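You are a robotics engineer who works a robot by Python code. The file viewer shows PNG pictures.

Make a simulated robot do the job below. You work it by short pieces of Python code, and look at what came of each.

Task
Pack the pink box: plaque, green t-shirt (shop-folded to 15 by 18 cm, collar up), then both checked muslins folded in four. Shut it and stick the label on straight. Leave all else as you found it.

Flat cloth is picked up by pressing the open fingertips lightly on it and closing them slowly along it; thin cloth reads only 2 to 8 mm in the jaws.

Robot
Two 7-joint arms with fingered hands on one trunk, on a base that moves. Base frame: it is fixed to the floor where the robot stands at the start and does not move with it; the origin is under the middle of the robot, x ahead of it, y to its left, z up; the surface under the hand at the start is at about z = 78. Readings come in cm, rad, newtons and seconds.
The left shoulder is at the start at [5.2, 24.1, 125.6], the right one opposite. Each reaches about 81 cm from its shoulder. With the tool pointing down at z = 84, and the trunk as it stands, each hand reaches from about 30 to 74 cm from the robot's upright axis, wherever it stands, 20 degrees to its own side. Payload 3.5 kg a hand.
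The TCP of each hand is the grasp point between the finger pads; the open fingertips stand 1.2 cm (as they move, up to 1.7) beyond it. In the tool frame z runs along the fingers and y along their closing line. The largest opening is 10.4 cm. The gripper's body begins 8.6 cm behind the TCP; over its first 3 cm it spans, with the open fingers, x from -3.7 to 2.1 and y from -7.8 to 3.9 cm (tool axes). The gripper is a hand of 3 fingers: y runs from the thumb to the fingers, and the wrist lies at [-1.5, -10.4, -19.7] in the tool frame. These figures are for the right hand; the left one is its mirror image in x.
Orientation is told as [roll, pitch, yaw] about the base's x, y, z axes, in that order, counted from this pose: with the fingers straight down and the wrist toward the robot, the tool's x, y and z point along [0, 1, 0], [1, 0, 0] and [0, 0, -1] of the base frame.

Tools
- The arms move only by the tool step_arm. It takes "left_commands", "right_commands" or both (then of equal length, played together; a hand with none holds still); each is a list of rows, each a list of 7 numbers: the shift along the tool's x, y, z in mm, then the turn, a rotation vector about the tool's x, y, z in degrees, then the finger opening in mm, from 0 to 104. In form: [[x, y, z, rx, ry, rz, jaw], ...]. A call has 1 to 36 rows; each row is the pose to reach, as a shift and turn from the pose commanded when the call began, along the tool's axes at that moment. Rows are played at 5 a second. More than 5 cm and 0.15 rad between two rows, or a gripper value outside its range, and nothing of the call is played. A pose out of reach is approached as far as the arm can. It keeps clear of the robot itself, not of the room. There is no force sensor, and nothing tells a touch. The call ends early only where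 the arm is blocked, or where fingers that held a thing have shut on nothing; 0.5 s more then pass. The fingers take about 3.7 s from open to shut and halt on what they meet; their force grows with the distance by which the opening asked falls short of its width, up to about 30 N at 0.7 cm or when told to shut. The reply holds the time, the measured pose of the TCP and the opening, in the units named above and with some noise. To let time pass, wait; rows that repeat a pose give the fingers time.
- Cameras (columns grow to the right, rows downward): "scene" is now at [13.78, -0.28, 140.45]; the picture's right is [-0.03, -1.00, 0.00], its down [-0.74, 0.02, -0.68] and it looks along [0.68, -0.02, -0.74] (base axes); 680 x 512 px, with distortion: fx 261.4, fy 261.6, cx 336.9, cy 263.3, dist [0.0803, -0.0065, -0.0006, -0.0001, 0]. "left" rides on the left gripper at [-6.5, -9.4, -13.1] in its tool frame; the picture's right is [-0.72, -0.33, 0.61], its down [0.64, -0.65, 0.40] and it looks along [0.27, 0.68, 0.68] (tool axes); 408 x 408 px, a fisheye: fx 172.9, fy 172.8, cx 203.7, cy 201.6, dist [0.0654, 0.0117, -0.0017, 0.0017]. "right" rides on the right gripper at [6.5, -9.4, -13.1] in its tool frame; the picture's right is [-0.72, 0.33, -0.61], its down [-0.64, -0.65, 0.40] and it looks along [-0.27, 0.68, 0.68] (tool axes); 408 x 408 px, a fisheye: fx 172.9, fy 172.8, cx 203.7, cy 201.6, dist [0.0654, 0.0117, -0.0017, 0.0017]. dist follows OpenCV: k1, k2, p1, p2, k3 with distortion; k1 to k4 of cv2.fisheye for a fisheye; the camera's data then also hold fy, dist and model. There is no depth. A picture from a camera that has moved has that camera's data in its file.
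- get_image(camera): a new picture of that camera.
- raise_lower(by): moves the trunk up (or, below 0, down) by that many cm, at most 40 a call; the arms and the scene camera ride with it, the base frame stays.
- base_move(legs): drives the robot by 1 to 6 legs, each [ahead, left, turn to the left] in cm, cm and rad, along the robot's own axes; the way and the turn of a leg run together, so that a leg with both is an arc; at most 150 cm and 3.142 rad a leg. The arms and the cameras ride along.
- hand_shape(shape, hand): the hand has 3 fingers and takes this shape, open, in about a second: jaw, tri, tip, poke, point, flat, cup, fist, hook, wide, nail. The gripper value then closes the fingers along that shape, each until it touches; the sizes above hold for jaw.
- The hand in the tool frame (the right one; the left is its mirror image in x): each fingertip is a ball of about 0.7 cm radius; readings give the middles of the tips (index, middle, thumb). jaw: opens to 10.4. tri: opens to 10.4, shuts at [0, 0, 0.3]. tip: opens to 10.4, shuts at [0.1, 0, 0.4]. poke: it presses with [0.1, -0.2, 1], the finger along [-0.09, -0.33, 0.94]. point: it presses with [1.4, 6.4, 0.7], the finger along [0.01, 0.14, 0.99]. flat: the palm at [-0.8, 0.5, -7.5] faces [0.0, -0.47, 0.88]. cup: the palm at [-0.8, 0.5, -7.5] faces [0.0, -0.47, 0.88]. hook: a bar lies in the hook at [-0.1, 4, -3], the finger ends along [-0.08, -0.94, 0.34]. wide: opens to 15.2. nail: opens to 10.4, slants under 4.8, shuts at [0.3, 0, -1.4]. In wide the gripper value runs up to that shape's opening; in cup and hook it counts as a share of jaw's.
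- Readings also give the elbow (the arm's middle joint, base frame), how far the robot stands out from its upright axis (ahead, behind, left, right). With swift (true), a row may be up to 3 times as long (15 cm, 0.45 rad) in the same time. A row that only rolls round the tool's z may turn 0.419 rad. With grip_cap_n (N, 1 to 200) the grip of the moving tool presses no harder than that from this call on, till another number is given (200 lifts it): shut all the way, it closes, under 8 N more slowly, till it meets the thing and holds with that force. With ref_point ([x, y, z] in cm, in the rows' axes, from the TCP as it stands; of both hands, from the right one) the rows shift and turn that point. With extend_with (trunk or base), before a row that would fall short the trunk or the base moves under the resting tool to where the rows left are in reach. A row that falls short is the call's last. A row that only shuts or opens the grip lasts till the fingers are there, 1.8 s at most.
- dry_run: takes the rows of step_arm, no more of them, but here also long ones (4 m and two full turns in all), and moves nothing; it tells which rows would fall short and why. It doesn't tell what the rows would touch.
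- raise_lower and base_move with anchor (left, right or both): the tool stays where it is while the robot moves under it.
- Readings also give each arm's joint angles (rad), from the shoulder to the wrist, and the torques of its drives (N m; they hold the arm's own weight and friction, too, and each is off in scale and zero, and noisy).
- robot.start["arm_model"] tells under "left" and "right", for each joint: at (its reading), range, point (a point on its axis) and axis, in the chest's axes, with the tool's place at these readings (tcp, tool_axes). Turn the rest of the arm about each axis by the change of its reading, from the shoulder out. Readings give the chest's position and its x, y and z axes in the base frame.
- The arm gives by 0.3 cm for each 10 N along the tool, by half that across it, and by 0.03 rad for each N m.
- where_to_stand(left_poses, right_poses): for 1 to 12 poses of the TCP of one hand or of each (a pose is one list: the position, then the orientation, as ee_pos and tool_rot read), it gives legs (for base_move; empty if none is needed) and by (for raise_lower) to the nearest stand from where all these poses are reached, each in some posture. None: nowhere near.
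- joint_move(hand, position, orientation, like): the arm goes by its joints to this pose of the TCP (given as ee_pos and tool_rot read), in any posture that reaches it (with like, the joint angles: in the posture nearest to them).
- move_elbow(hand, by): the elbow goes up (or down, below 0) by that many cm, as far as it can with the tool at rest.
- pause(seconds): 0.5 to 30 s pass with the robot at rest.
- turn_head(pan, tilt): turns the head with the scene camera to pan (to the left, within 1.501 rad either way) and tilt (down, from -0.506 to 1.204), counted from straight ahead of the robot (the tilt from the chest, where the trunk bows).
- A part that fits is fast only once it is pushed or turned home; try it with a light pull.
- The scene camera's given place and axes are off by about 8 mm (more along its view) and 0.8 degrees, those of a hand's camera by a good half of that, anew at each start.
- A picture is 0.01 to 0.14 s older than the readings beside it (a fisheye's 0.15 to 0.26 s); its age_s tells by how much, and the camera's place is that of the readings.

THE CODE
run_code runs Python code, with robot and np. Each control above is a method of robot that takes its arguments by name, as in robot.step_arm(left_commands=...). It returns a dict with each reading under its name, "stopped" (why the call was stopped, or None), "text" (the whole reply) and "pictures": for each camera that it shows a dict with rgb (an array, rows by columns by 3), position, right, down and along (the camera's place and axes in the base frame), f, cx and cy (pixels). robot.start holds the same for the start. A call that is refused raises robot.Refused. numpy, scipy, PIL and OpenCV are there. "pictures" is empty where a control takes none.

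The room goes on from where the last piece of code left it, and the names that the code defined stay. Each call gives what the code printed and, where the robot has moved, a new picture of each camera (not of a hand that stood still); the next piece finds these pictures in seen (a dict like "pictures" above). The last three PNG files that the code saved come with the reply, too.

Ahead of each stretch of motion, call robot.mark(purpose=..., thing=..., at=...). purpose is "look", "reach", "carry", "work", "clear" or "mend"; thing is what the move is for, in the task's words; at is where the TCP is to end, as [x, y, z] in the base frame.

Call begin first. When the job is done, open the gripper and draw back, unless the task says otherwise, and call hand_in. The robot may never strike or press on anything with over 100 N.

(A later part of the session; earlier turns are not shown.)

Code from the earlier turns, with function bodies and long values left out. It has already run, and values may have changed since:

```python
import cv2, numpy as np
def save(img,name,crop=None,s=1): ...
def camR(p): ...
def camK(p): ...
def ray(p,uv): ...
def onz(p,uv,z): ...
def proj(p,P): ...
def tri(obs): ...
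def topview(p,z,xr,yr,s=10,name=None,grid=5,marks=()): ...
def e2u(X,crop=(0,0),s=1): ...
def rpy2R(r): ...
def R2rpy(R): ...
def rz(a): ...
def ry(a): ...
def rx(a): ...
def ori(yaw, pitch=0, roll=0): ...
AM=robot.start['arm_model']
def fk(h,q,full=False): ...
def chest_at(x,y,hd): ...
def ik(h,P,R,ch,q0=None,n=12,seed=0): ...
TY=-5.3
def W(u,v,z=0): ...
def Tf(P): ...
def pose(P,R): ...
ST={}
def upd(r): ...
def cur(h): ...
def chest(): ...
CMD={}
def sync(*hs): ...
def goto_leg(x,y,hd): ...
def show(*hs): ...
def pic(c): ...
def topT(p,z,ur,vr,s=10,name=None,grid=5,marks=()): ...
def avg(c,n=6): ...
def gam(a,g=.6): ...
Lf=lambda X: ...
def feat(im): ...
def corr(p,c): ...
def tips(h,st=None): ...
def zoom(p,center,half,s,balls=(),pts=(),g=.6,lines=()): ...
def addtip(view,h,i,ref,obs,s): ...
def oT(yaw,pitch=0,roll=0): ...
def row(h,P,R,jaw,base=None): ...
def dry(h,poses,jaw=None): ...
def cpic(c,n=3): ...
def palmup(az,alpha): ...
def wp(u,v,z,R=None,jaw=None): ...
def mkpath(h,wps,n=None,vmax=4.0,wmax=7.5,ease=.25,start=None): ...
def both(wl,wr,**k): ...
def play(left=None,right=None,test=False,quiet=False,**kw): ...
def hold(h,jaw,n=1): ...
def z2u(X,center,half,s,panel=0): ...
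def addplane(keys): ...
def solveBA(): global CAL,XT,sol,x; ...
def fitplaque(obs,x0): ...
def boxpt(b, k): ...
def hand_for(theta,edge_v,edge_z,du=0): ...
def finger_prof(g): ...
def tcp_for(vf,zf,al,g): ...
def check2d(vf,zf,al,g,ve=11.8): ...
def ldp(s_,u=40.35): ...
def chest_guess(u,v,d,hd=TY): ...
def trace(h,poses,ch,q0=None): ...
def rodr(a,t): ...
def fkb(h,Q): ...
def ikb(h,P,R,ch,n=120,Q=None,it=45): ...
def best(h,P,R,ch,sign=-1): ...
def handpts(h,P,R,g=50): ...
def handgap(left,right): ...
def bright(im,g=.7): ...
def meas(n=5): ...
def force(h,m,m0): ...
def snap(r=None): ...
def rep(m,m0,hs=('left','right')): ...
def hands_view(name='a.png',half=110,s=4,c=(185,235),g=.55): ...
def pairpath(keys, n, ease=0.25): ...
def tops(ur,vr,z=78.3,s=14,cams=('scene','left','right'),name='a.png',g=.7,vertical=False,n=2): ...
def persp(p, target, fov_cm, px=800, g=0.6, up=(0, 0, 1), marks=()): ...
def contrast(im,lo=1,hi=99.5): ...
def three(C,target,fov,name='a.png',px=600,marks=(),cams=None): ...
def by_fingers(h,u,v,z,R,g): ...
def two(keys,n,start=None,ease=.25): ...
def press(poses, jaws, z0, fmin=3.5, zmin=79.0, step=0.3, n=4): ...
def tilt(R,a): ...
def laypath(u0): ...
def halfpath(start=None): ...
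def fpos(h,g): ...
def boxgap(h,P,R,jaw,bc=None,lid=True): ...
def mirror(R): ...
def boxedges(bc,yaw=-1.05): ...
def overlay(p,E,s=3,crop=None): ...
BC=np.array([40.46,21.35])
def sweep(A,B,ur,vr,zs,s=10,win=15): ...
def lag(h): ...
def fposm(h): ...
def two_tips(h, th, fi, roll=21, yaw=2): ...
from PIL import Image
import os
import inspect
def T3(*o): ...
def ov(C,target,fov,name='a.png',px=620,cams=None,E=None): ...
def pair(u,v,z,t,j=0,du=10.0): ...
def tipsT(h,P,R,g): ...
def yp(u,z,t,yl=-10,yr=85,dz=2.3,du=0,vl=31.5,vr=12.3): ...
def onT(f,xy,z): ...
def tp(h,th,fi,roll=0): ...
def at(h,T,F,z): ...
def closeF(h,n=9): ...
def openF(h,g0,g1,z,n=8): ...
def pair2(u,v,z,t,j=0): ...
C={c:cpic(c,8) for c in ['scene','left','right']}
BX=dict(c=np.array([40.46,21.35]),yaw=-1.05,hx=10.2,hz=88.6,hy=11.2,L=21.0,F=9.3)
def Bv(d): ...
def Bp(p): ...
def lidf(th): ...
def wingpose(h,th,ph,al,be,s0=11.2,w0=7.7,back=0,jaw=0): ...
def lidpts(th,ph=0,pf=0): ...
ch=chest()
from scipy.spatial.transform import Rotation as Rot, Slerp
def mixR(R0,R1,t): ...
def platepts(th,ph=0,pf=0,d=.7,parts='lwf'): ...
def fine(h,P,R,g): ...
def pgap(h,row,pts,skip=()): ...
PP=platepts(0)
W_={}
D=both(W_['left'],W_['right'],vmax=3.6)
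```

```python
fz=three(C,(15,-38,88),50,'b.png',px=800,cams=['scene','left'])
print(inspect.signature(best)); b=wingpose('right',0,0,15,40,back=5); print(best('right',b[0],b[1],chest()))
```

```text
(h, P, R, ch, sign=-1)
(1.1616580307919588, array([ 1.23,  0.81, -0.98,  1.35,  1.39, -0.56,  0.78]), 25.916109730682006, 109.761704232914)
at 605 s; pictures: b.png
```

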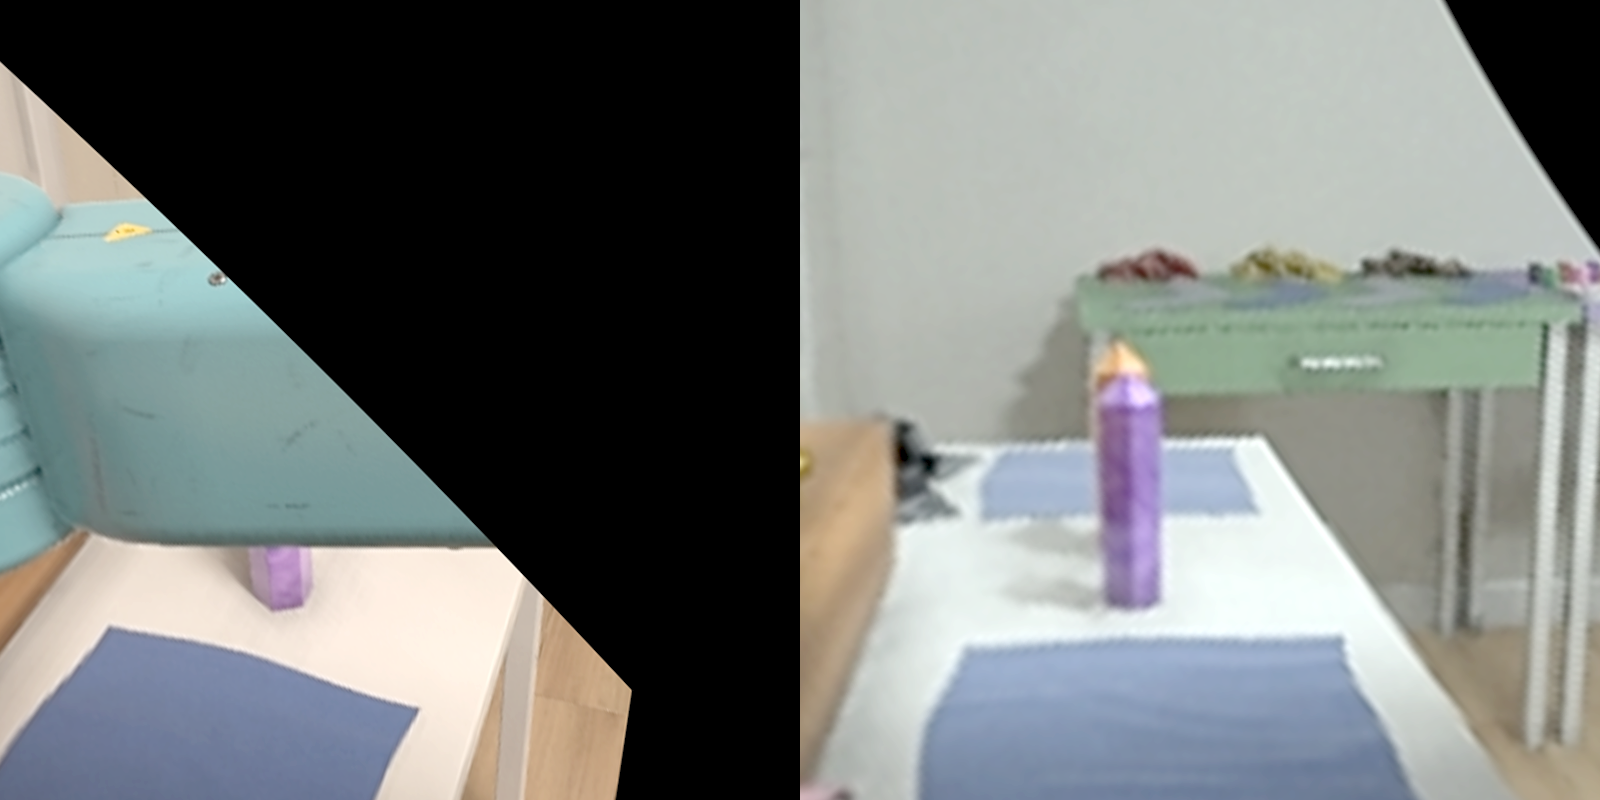

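```python
print(T3(fz[0]((282,607)),fz[1]((1132-800,605))))
robot.mark(purpose='reach',thing='pink box',at=list(wingpose('right',0,0,15,40)[0]))
play(**D)
C={c:cpic(c,5) for c in ['scene','left','right']}
fz=three(C,(50,21.3,101),70,'b.png',px=620,marks=lidpts(0)[:0]+[Tf(p) for p in platepts(0,d=3)[:0]]+lidpts(0))
```

```text
(array([ 19.84, -28.04,  78.38]), array([0.22, 0.22]))
t 609.7 stopped None base [19.9, 5.85, -0.105] chest [24.57, 5.53, 119.09]
left T [ 51.07  44.3  103.25] err [0.08 0.15 0.02] rpyT [-51.1  -9.6  10.4] gap 3.58 q [1.71, 0.866, -1.792, 1.257, 2.313, -0.255, 0.265] elb [ 10.  66. 118.]
right T [ 50.2   -1.78 103.28] err [0.05 0.04 0.05] rpyT [ 50.8  -9.6 -12.3] gap 3.44 q [1.576, 0.88, -1.562, 1.346, 1.702, -0.304, 0.773] elb [  9. -25. 116.]
at 610 s; pictures: scene, right, left, b.png
```

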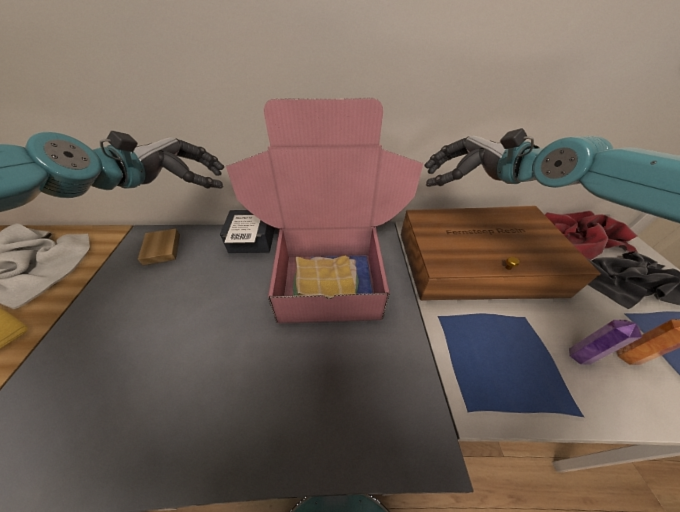

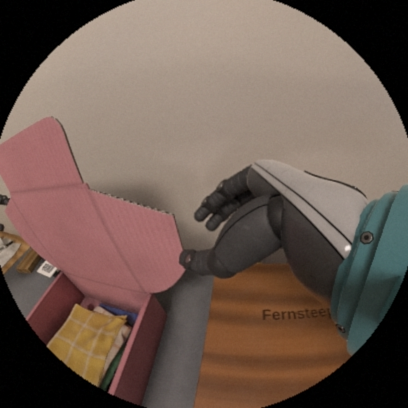

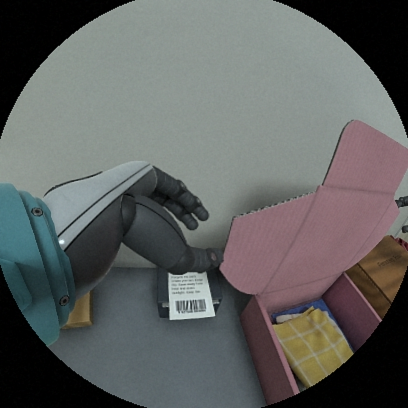

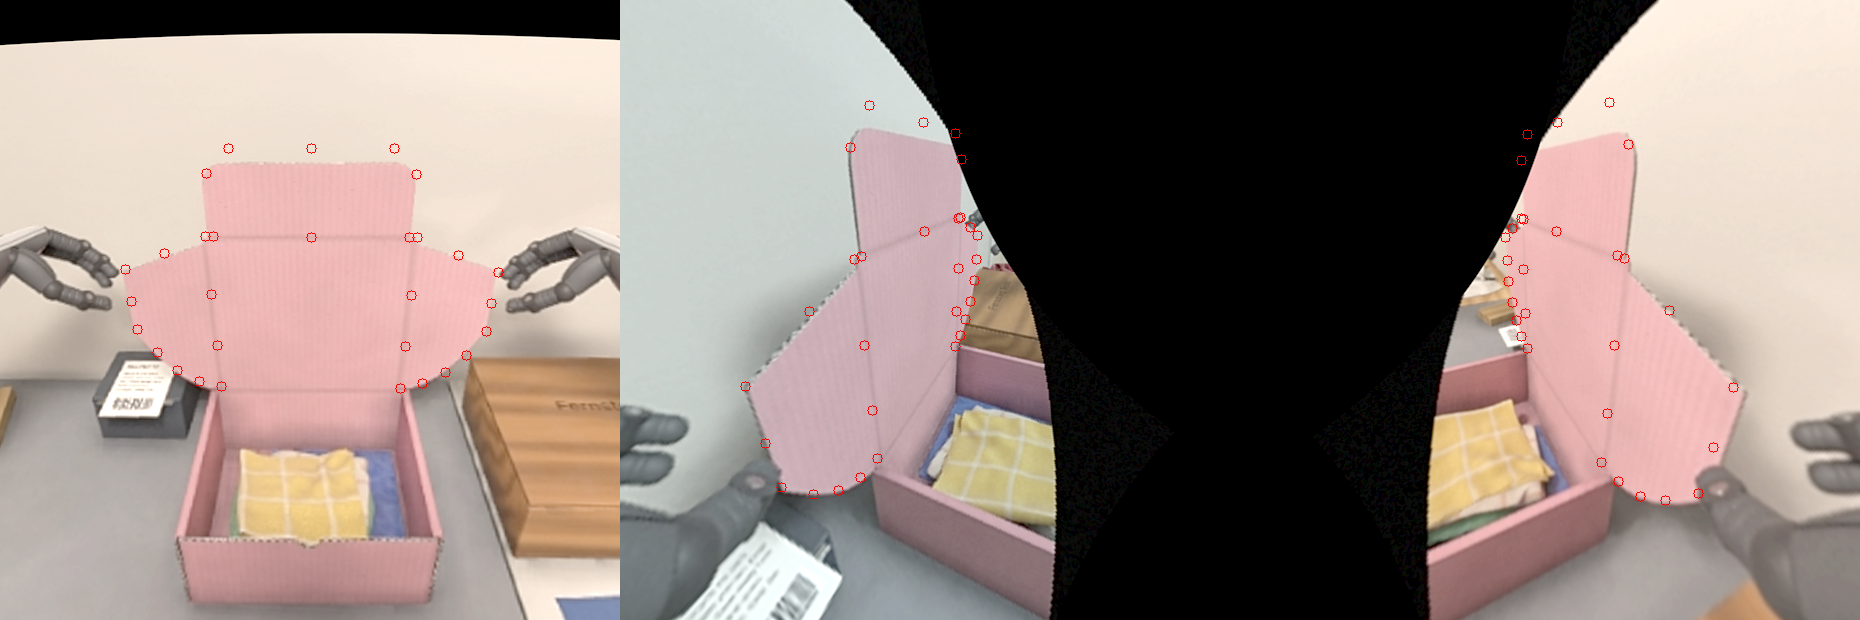

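```python
C_pre=C
fl=three(C,(50.5,36,103),40,'a.png',px=900,cams=['scene','left']); fr=three(C,(50.5,6.5,103),40,'b.png',px=900,cams=['scene','right'])
```

```text
at 610 s; pictures: a.png, b.png
```

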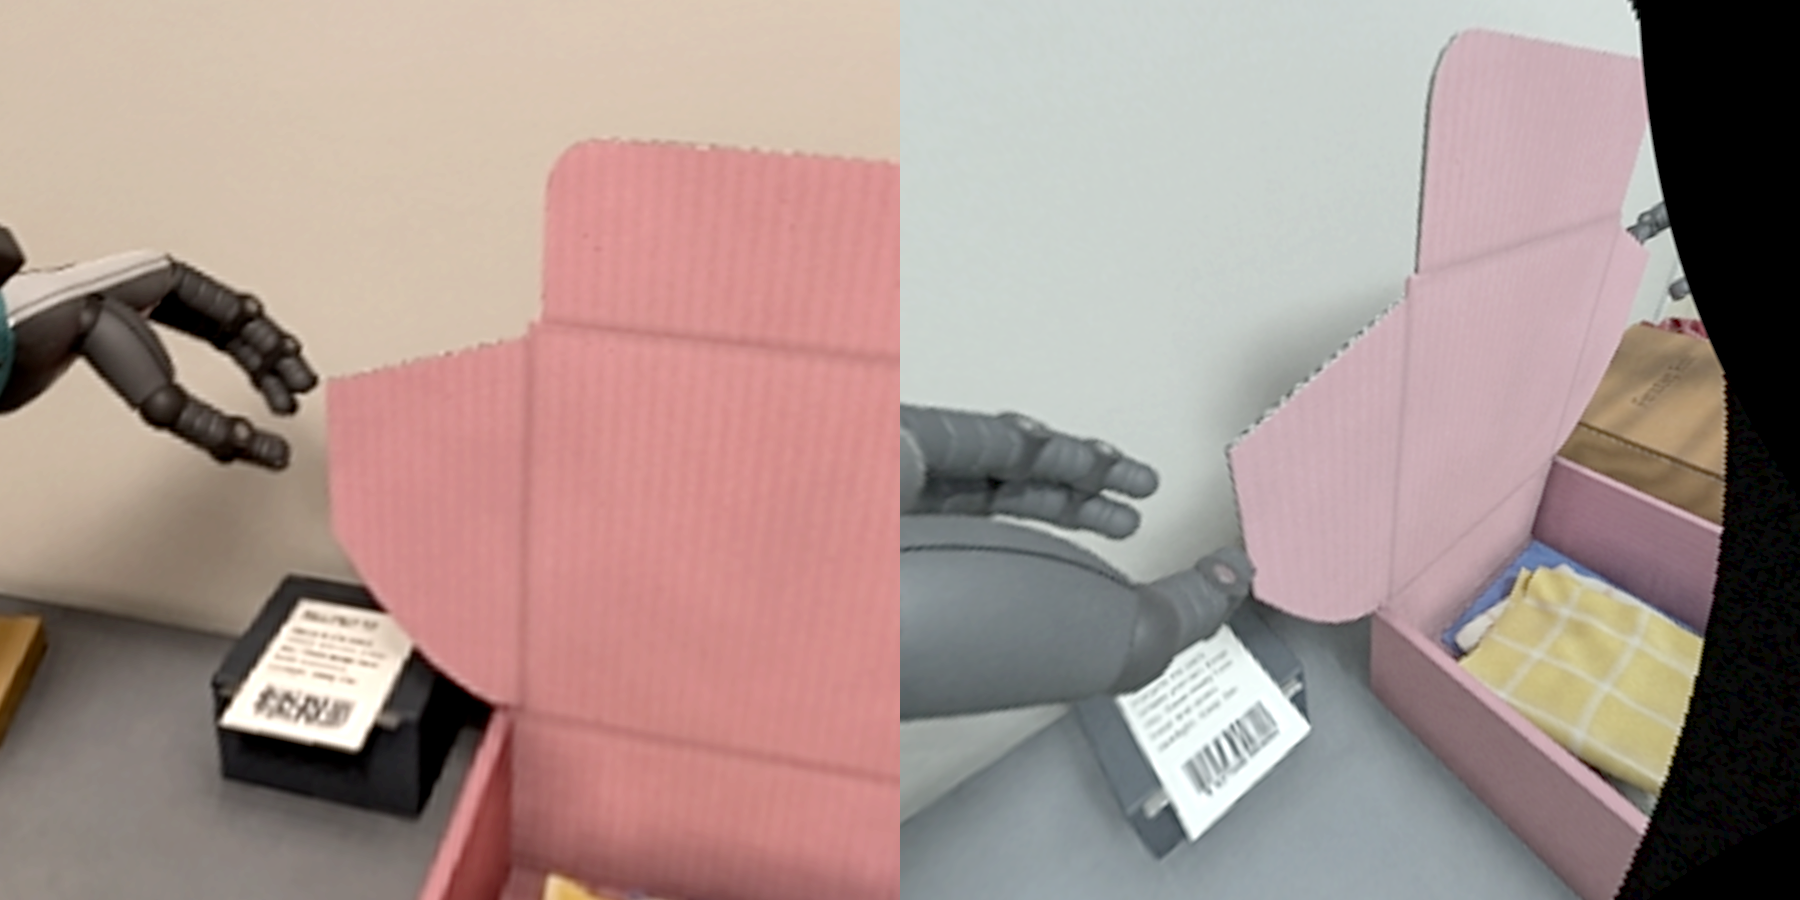

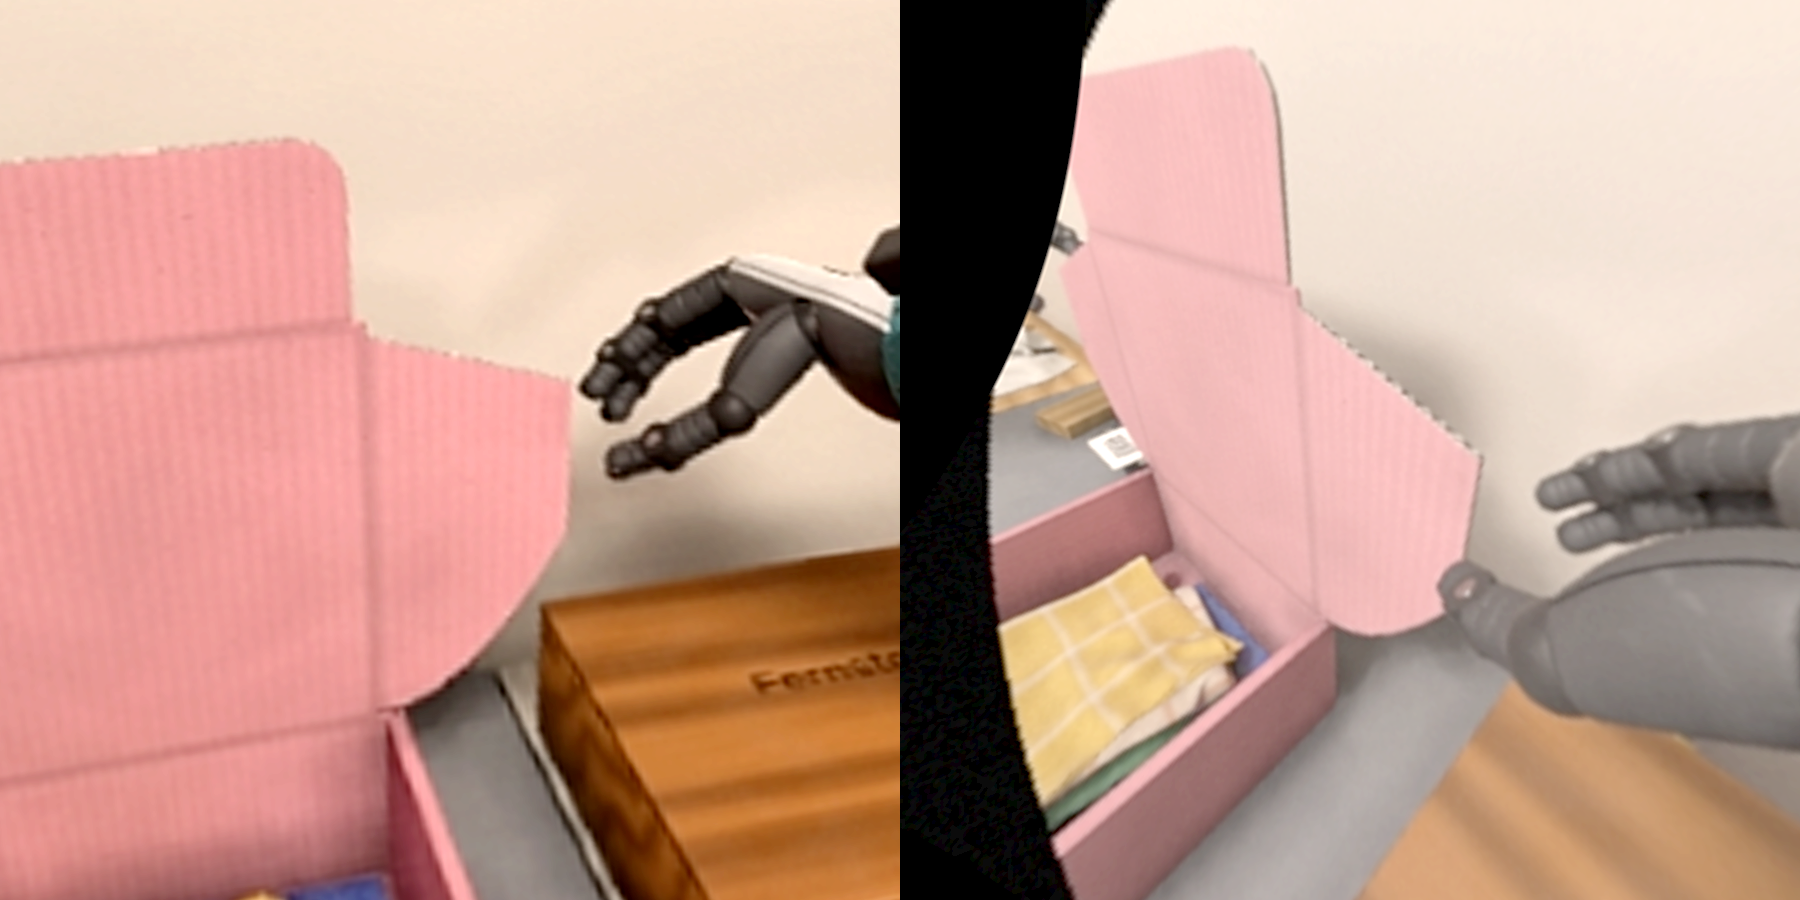

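```python
def toB(p):
    q=rz(-BX['yaw'])@np.array([p[0]-BX['c'][0],p[1]-BX['c'][1],0]); return np.array([q[0],q[1],p[2]]).round(2)
for f,L in [(fl,[('tip',(327,381),(1228,452)),('low',(333,535),(1252,595)),('top',(529,322),(1408,277)),('hinge',(522,708),(1390,596)),('flap',(595,140),(1475,29)),('labFL',(220,724),(1192,841)),('labFR',(356,752),(1310,729))]),(fr,[('tip',(572,383),(1483,457)),('top',(366,322),(1300,290)),('hinge',(380,710),(1318,610)),('flap',(295,138),(1233,46))])]:
    for n,a,b in L:
        p,e=T3(f[0](a),f[1]((b[0]-900,b[1]))); print(n,p,toB(p),e)
```

```text
tip [ 50.69  41.71 105.59] [  9.86  20.54 105.59] [0.03 0.03]
low [50.9  41.74 97.48] [10.06 20.58 97.48] [0.17 0.17]
top [ 50.54  32.57 109.67] [  9.87  11.4  109.67] [0.13 0.13]
hinge [50.45 32.29 89.35] [ 9.79 11.12 89.35] [0.07 0.07]
flap [ 50.36  30.17 117.48] [  9.74   9.   117.48] [0.02 0.02]
labFL [49.53 48.04 85.58] [ 8.58 26.85 85.58] [0.04 0.04]
labFR [49.29 40.48 85.69] [ 8.48 19.29 85.69] [0.08 0.08]
tip [ 51.13   0.56 105.16] [ 11.05 -20.59 105.16] [0.03 0.03]
top [ 51.14   9.97 109.24] [ 10.89 -11.18 109.24] [0.05 0.05]
hinge [50.98  9.83 88.59] [ 10.73 -11.33  88.59] [0.12 0.12]
flap [ 50.95  12.62 117.33] [ 10.65  -8.54 117.33] [0.09 0.09]
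at 610 s; pictures: none, as the robot has not moved
```

```python
BX.update(hx=10.4,hz=88.7,hy=11.25,L=20.75,F=7.9)
D=both([wingpose('left',0,0,15,40,back=2,jaw=30),wingpose('left',0,0,15,40,jaw=20)],[wingpose('right',0,0,15,40,back=2,jaw=30),wingpose('right',0,0,15,40,jaw=20)],n=5)
PP=platepts(0)
for h in D: print(h,[pgap(h,r,PP) for r in D[h]])
play(**D,grip_cap_n=6)
C={c:cpic(c,3) for c in ['scene','left','right']}
fl=three(C,(50.8,40.3,100),22,'a.png',px=460,cams=['scene','left']); fr=three(C,(50.5,2,100),22,'b.png',px=460,cams=['scene','right'])
Image.fromarray(np.hstack([np.array(Image.open(f)) for f in ['a.png','b.png']])).save('a.png'); os.remove('b.png')
```

```text
left [(2.2, 10), (1.6, 10), (1.4, 0), (1.1, 5), (0.9, 0)]
right [(2.2, 10), (1.6, 10), (1.4, 0), (1.1, 5), (0.9, 0)]
t 611.2 stopped None base [19.9, 5.85, -0.105] chest [24.59, 5.53, 119.03]
left T [ 51.17  40.47 100.09] err [ 0.05  0.1  -0.03] rpyT [-51.1  -9.6  10.4] gap 2.05 q [1.698, 0.789, -1.88, 1.278, 2.272, -0.12, 0.346] elb [ 11.  64. 118.]
right T [ 50.44   1.96 100.09] err [ 0.03  0.   -0.03] rpyT [ 50.8  -9.6 -12.3] gap 2.04 q [1.583, 0.799, -1.677, 1.347, 1.41, -0.195, 1.107] elb [ 10. -23. 115.]
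at 611 s; pictures: scene, right, left, a.png
```

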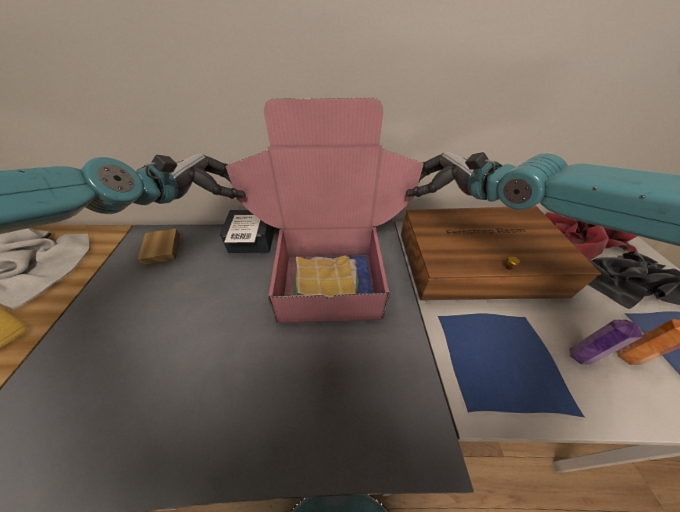

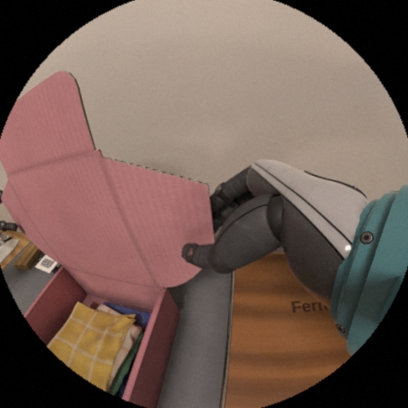

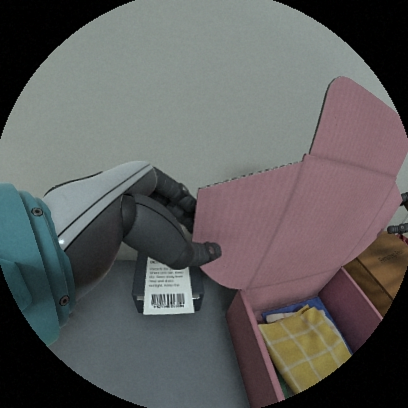

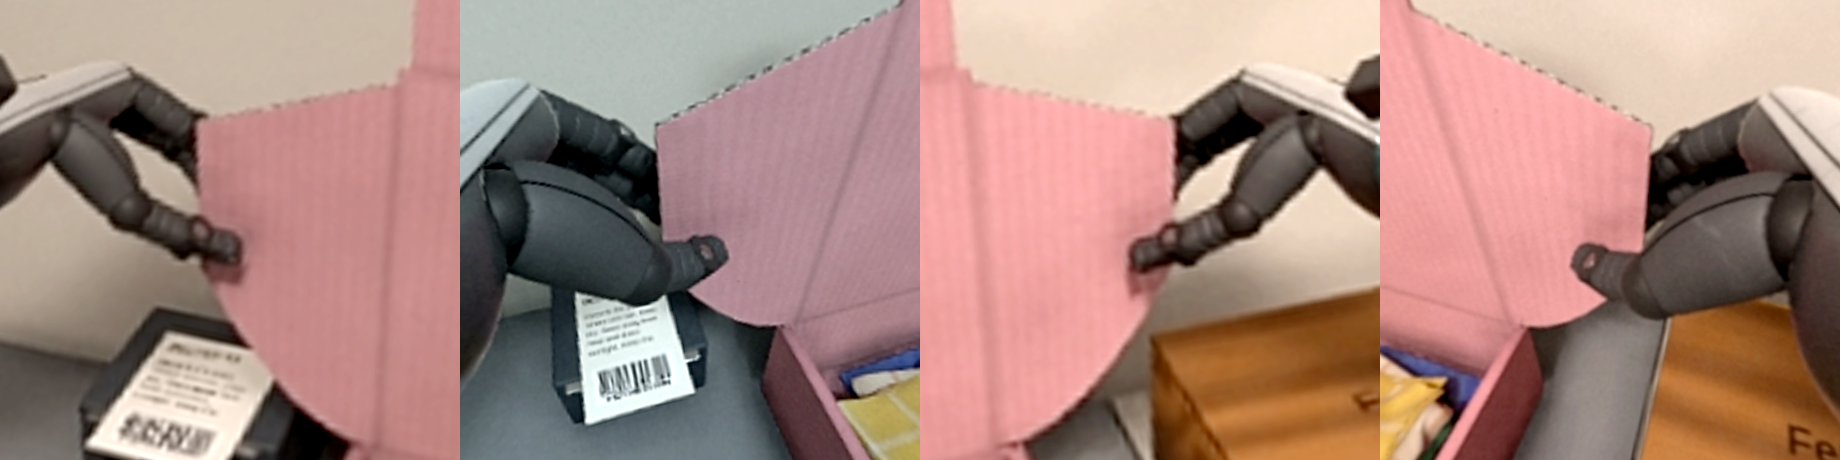

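```python
play(left=hold('left',0),right=hold('right',0),grip_cap_n=6)
def sm(t): return t*t*(3-2*t)*.5+.5*t
N=18
seq=[(0,95*sm(t),15-40*sm(t),40) for t in np.linspace(0,1,N+1)[1:]]
DF={h:[wingpose(h,*q) for q in seq] for h in ['left','right']}
play(**DF,test=True)
seq2=[(42*sm(t),95,-25,40+15*sm(t)) for t in np.linspace(0,1,11)[1:]]
DL={h:[wingpose(h,*q) for q in seq2] for h in ['left','right']}
play(left=DF['left']+DL['left'],right=DF['right']+DL['right'],test=True)
for h in ['left','right']: print(h,ST[h+'_finger_gap'],[toB(Tf(t)) for t in tips(h)])
```

```text
t 613.0 stopped None base [19.9, 5.85, -0.105] chest [24.58, 5.53, 119.03]
left T [ 51.16  40.46 100.08] err [ 0.04  0.09 -0.04] rpyT [-51.   -9.5  10.4] gap 0.0 q [1.698, 0.789, -1.88, 1.278, 2.272, -0.124, 0.344] elb [ 11.  64. 118.]
right T [ 50.43   1.97 100.12] err [0.02 0.01 0.  ] rpyT [ 50.8  -9.7 -12.3] gap 0.03 q [1.583, 0.801, -1.677, 1.347, 1.41, -0.197, 1.107] elb [ 10. -23. 115.]
18 rows: every row is in reach
28 rows: every row is in reach
left 0.0 [array([11.14, 19.49, 99.82]), array([ 9.63, 19.12, 98.99]), array([ 10.38,  18.44, 100.71])]
right 0.03 [array([ 10.07, -18.26, 100.22]), array([ 11.64, -19.22, 100.67]), array([ 10.42, -19.47,  99.34])]
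at 613 s; pictures: scene, right, left
```

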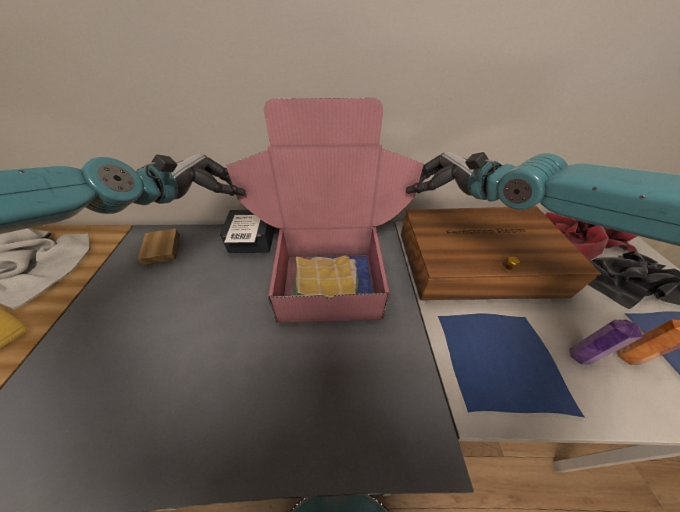

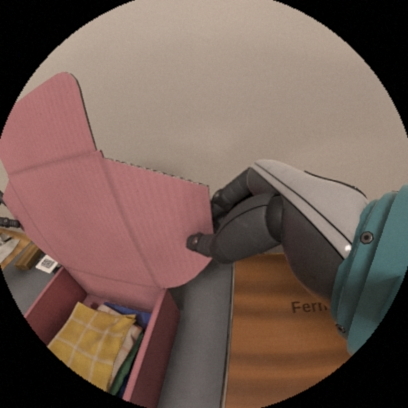

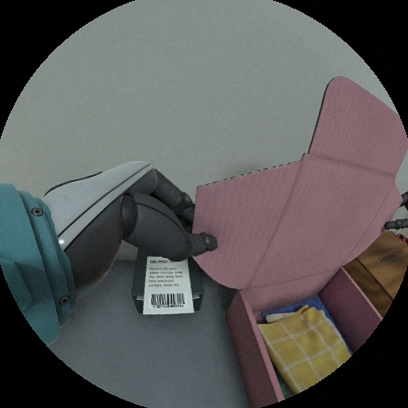

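```python
C={c:cpic(c,4) for c in ['scene','left','right']}
fl=three(C,(50.8,40.3,100),14,'a.png',px=460,cams=['scene','left']); fr=three(C,(50.5,2,100),14,'b.png',px=460,cams=['scene','right'])
Image.fromarray(np.hstack([np.array(Image.open(f)) for f in ['a.png','b.png']])).save('a.png'); os.remove('b.png')
for h in ['left','right']:
    P,R=cur(h); print(h,[(R.T@(np.array(t)-P)).round(2) for t in tips(h)], ST[h+'_fingertips'])
```

```text
left [array([-0.62,  0.41,  0.42]), array([1.13, 0.59, 0.33]), array([-0.02, -1.03,  0.26])] [[-0.62, 0.41, 0.42], [1.13, 0.59, 0.33], [-0.02, -1.03, 0.26]]
right [array([0.63, 0.62, 0.41]), array([-1.26,  0.57,  0.34]), array([-0.02, -0.77,  0.32])] [[0.63, 0.62, 0.41], [-1.26, 0.57, 0.34], [-0.02, -0.77, 0.32]]
at 613 s; pictures: a.png
```

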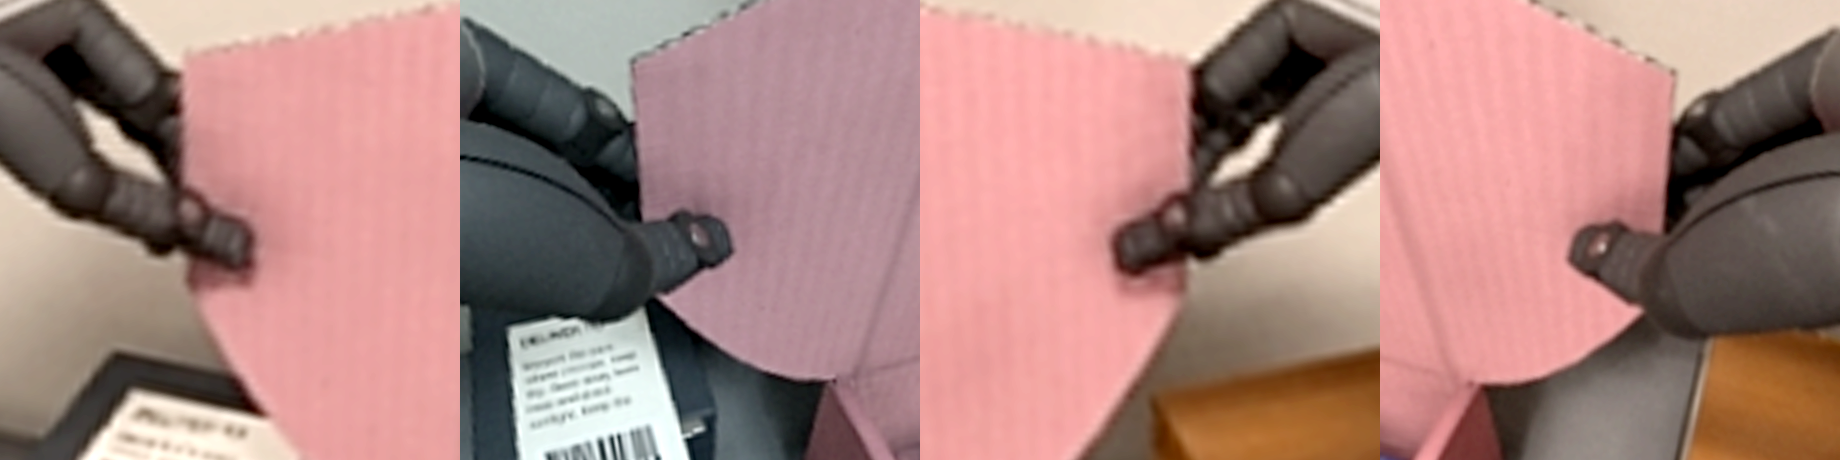

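```python
for h in ['left','right']:
    P,R=cur(h); print(h,np.abs(R-CMD[h][1]).max(),[toB(Tf(t)) for t in tips(h)],[toB(Tf(CMD[h][0]+CMD[h][1]@np.array(t))) for t in ST[h+'_fingertips']])
    print(R.round(2),CMD[h][1].round(2),ST[h+'_tool_rot'])
mk=[Tf(p) for h in ['left','right'] for p in fine(h,*CMD[h],0)[0]]
three(C,(45,21.3,105),80,'a.png',px=1200,cams=['scene'],marks=mk);
```

```text
left 0.9511647023977038 [array([11.14, 19.49, 99.82]), array([ 9.63, 19.12, 98.99]), array([ 10.38,  18.44, 100.71])] [array([ 10.81,  18.58, 100.4 ]), array([10.96, 19.81, 99.14]), array([ 9.38, 18.8 , 99.8 ])]
[[-0.88  0.19  0.43]
 [-0.22  0.65 -0.73]
 [-0.42 -0.73 -0.53]] [[ 0.07  0.98  0.18]
 [ 0.64  0.09 -0.76]
 [-0.77  0.17 -0.62]] [-0.89, -0.166, 0.089]
right 1.00357780927027 [array([ 10.07, -18.26, 100.22]), array([ 11.64, -19.22, 100.67]), array([ 10.42, -19.47,  99.34])] [array([ 11.01, -18.62, 100.45]), array([ 10.95, -19.88,  99.04]), array([  9.65, -18.83,  99.78])]
[[-0.8   0.18  0.58]
 [ 0.56  0.59  0.58]
 [-0.24  0.79 -0.57]] [[ 0.07  0.94  0.34]
 [ 0.64 -0.3   0.71]
 [ 0.77  0.17 -0.62]] [0.887, -0.169, -0.307]
at 613 s; pictures: a.png
```

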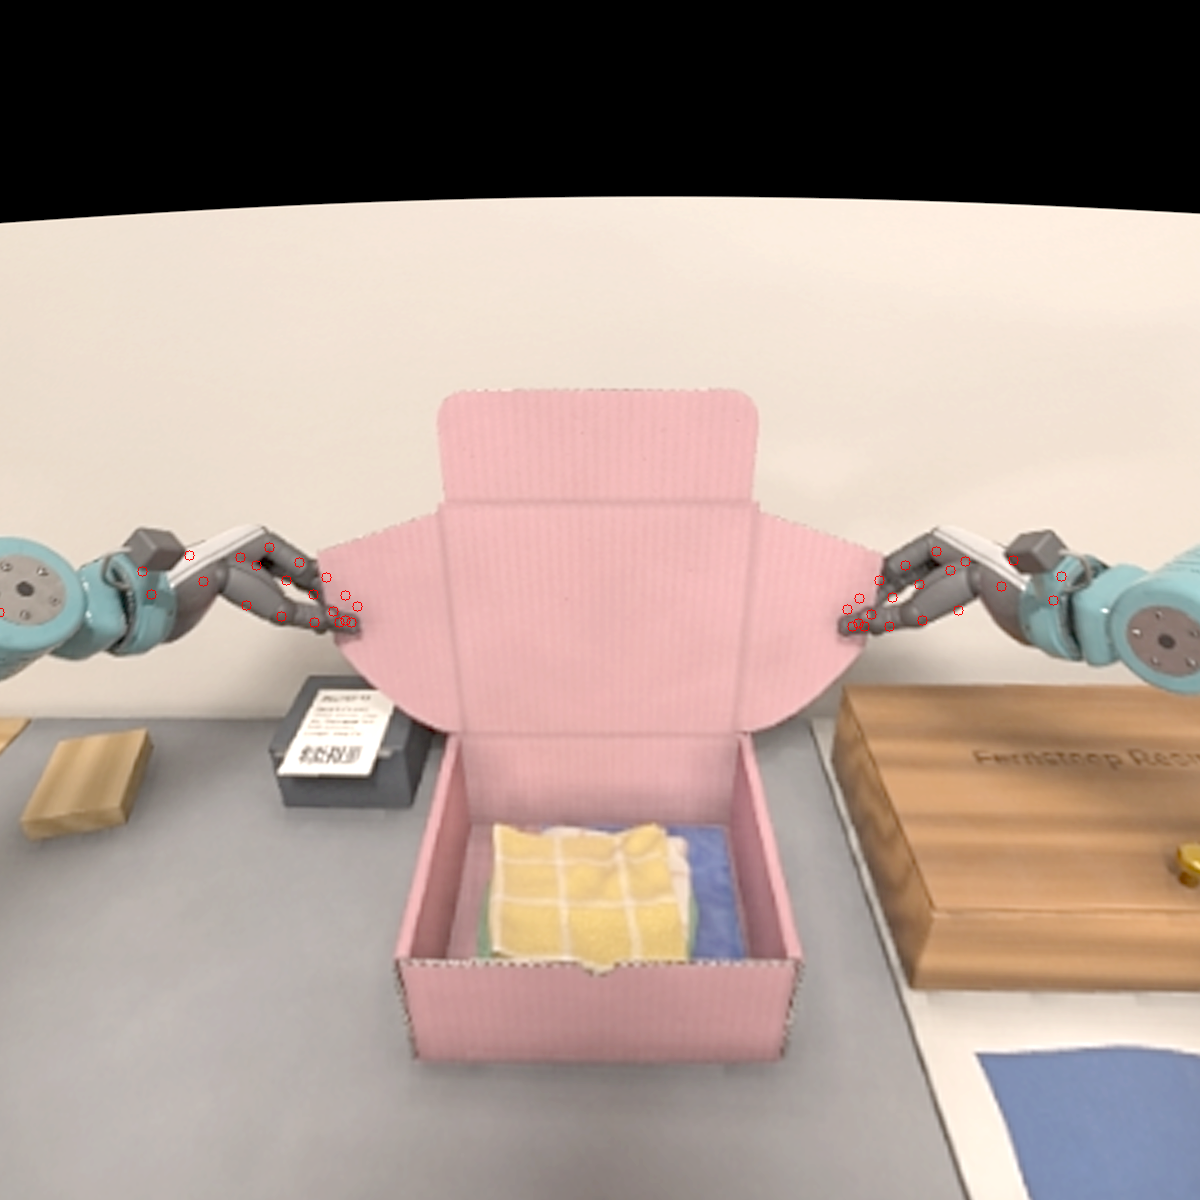

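```python
R0=np.array([[0,1,0],[1,0,0],[0,0,-1.]])
import types,dis
G=globals(); used={}
def names(c):
    s={i.argval for i in dis.get_instructions(c) if i.opname=='LOAD_GLOBAL'}
    for k in c.co_consts:
        if isinstance(k,types.CodeType): s|=names(k)
    return s
todo=['cur','show','sync','play','both','mkpath','wp','oT','tilt','hold','best','chest','W','Tf','three','topT','tri','onz','goto_leg','upd','boxgap','handgap','tips','cpic','mirror']; seenf=set()
while todo:
    n_=todo.pop()
    if n_ in seenf or n_ not in G: continue
    seenf.add(n_); v_=G[n_]
    if isinstance(v_,types.FunctionType) and v_.__globals__ is G: todo+=list(names(v_.__code__))
    elif not isinstance(v_,types.ModuleType): print(n_,type(v_).__name__,str(v_)[:90].replace('\n',' '))
for h in ['left','right']: print(np.abs(cur(h)[1]-CMD[h][1]).max(),[toB(Tf(t)) for t in tips(h)])
print(oT(0,0,0).round(2))
```

```text
Tm ndarray [[ 1.    0.09  0.  ]  [-0.09  1.   -0.  ]  [-0.    0.    1.  ]]
CAL dict {'scene': array([-1.15, -0.09,  1.36, -0.08,  0.46,  0.01]), 'right': array([ 0.25,  0.13,
Rot type <class 'scipy.spatial.transform._rotation.Rotation'>
robot Robot <__main__.Robot object at 0x7f7196bb4980>
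R0 ndarray [[ 0.  1.  0.]  [ 1.  0.  0.]  [ 0.  0. -1.]]
ST dict {'stopped': None, 'clock': 613.0, 'left_ee_pos': [91.38, 19.06, 100.08], 'left_tool_rot': 
TY float -5.3
TO ndarray [ 36.7 -16.5   0. ]
BC ndarray [40.46 21.35]
AM dict {'left': {'at': [0.00506, 0.27506, -0.25726, 2.49547, 0.02531, -1.72543, 0.37629], 'range'
CMD dict {'left': (array([ 91.33,  18.97, 100.12]), array([[ 0.07,  0.98,  0.18],        [ 0.64,  0
PchipInterpolator type <class 'scipy.interpolate._cubic.PchipInterpolator'>
JAW dict {'left': 0, 'right': 0}
Slerp type <class 'scipy.spatial.transform._rotation.Slerp'>
0.002732622733993939 [array([ 10.85,  18.67, 100.36]), array([11.01, 19.9 , 99.11]), array([ 9.42, 18.89, 99.76])]
0.005988532838568872 [array([ 11.03, -18.61, 100.45]), array([ 10.97, -19.87,  99.04]), array([  9.66, -18.83,  99.78])]
[[ 0.09  1.    0.  ]
 [ 1.   -0.09  0.  ]
 [ 0.    0.   -1.  ]]
at 613 s; pictures: none, as the robot has not moved
```

```python
robot.mark(purpose='work',thing='pink box',at=list(DL['right'][-1][0]))
play(left=DF['left'][:9],right=DF['right'][:9]); print(seq[8])
def lidpts(th,ph=0,pf=0):
    H,s,n=lidf(th); o=[]
    for sg in (1,-1):
        e=np.array([0,sg,0.]); p=np.radians(ph if np.isscalar(ph) else ph[0 if sg>0 else 1]); w=e*np.cos(p)+n*np.sin(p)
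        for a,b in [(0.4,0),(3.0,5.3),(8.75,9.3),(16.7,9.3),(20.75,0),(10,0)]: o.append(H+e*BX['hy']+s*a+w*b)
        f=s*np.cos(np.radians(pf))+n*np.sin(np.radians(pf))
        for a,b in [(5.9,10.6),(7.9,8.6),(7.9,0)]: o.append(H+s*BX['L']+f*a+e*b)
    return [Tf(Bp(p)) for p in o]
C={c:cpic(c,3) for c in ['scene','left','right']}
fz=three(C,(46,21.3,100),70,'b.png',px=620,marks=lidpts(0,seq[8][1]))
```

```text
t 616.6 stopped None base [19.9, 5.85, -0.105] chest [24.5, 5.55, 119.22]
left T [ 45.42  38.46 100.24] err [0.11 0.54 0.12] rpyT [-50.3   2.7  43. ] gap 0.0 q [1.089, 0.745, -0.967, 1.836, 0.408, -1.148, 2.066] elb [  8.  63. 106.]
right T [ 44.7    4.34 100.33] err [-0.   -0.28  0.21] rpyT [ 50.4   2.9 -45.2] gap 0.09 q [1.307, 0.77, -1.272, 1.857, 0.415, -1.15, 2.307] elb [ 10. -22. 110.]
(0, np.float64(47.5), np.float64(-5.0), 40)
at 617 s; pictures: scene, right, left, b.png
```

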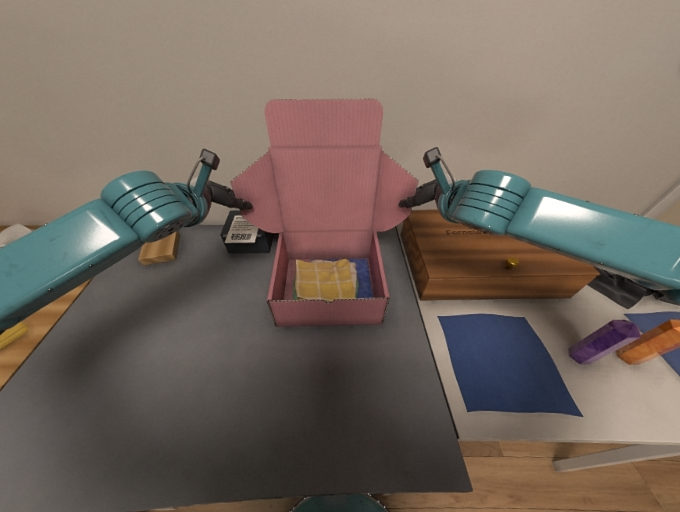

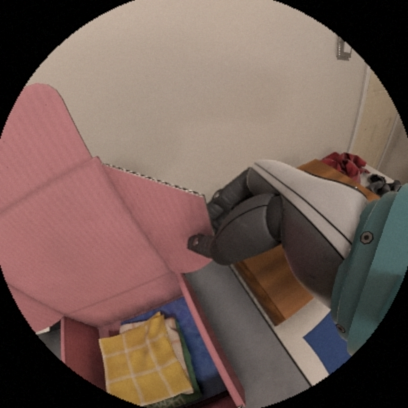

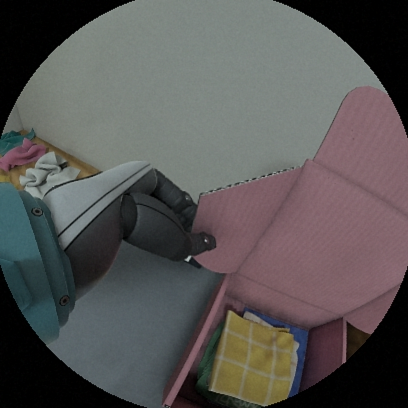

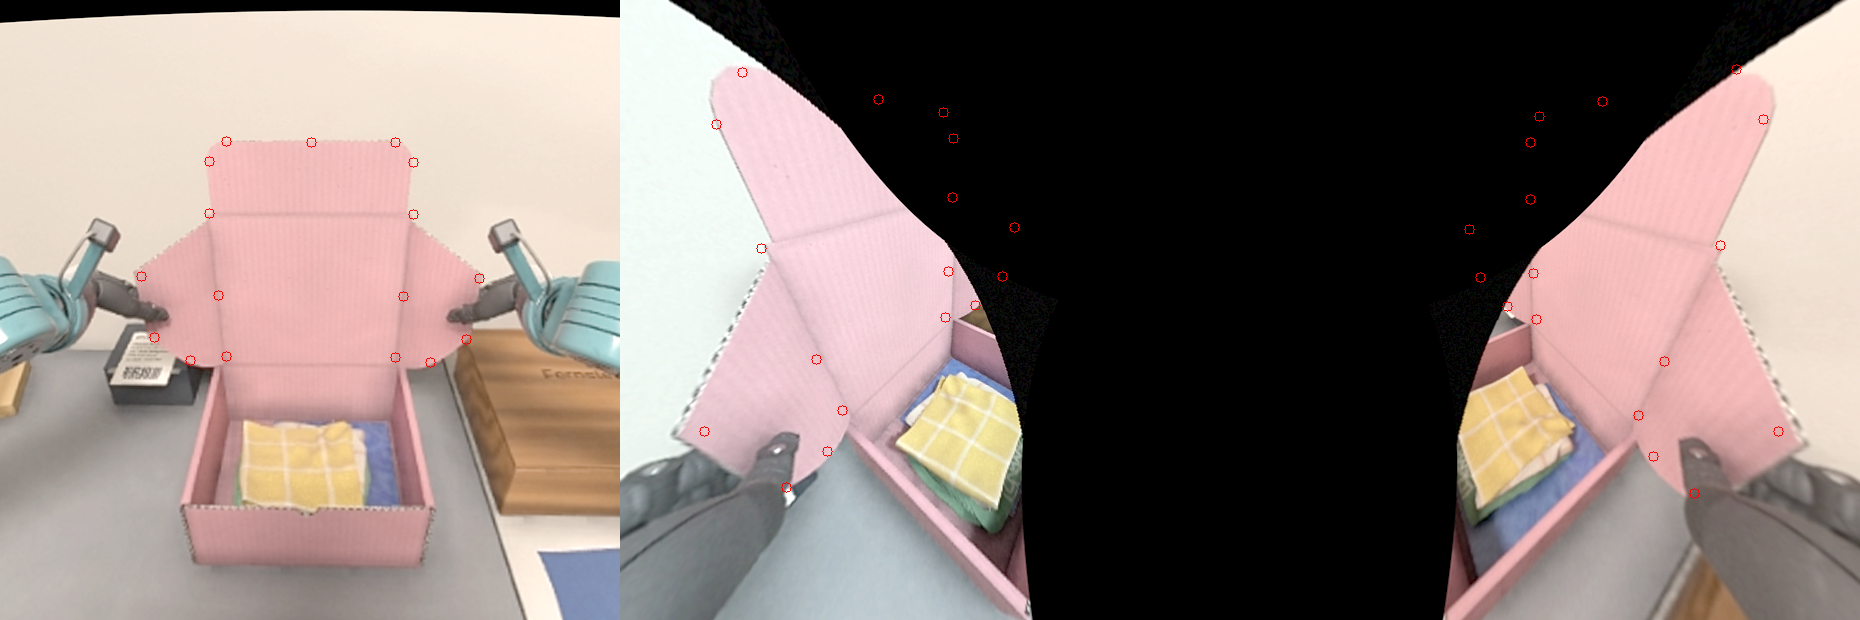

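```python
for k_ in ST:
    if k_!='arm_model': print(k_,ST[k_])
print(AM['left']['range'])
E=boxedges(BC); 
fz=three(C,(40,21.3,84),42,'b.png',px=900,cams=['scene'],marks=[Tf(p) for e in E for p in e[[0,-1]]])
```

```text
stopped None
clock 616.6
left_ee_pos [85.48, 17.6, 100.24]
left_tool_rot [-0.878, 0.047, 0.658]
left_finger_gap 0.0
left_shape jaw
left_fingertips [[-0.65, 0.53, 0.49], [1.04, 0.54, 0.24], [0.05, -0.78, 0.29]]
left_joint angles [1.089, 0.745, -0.967, 1.836, 0.408, -1.148, 2.066]
left_joint torques [12.18, -0.47, 5.15, 3.34, 0.0, 1.19, -0.06]
left_elbow [50.9, 45.9, 106.4]
right_ee_pos [81.61, -16.31, 100.33]
right_tool_rot [0.88, 0.05, -0.881]
right_finger_gap 0.09
right_shape jaw
right_fingertips [[0.63, 0.62, 0.41], [-1.26, 0.57, 0.34], [-0.19, -0.81, 0.25]]
right_joint angles [1.307, 0.77, -1.272, 1.857, 0.415, -1.15, 2.307]
right_joint torques [9.24, -1.73, 5.59, 2.67, -0.17, 0.62, 0.09]
right_elbow [44.1, -39.7, 110.5]
trunk travel left (down, up) [-28.5, 46.9]
robot x, y, heading [19.9, 5.85, -0.105]
stands out [67.0, 24.0, 50.0, 50.0]
chest position [24.5, 5.55, 119.22]
chest axes [[0.9855, -0.0985, -0.1384], [0.0995, 0.995, -0.0001], [0.1377, -0.0137, 0.9904]]
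head pan, tilt [-0.033, 0.829]
left joints allow a turn about the tool's z of [6.283, -2.094]
right joints allow a turn about the tool's z of [1.92, -6.283]
the left hand was carried 1.2 cm aside 
right hand out of reach, approached as far as the arm can row 4 (row 4: the arm is stretched; short by 0.6 cm and 0.0 rad)
[[-1.15192, 2.96706], [-0.40143, 2.56563], [-2.56563, 2.56563], [0.03491, 2.51327], [-2.86234, 2.86234], [-2.00713, 2.00713], [-3.00197, 3.00197]]
at 617 s; pictures: b.png
```

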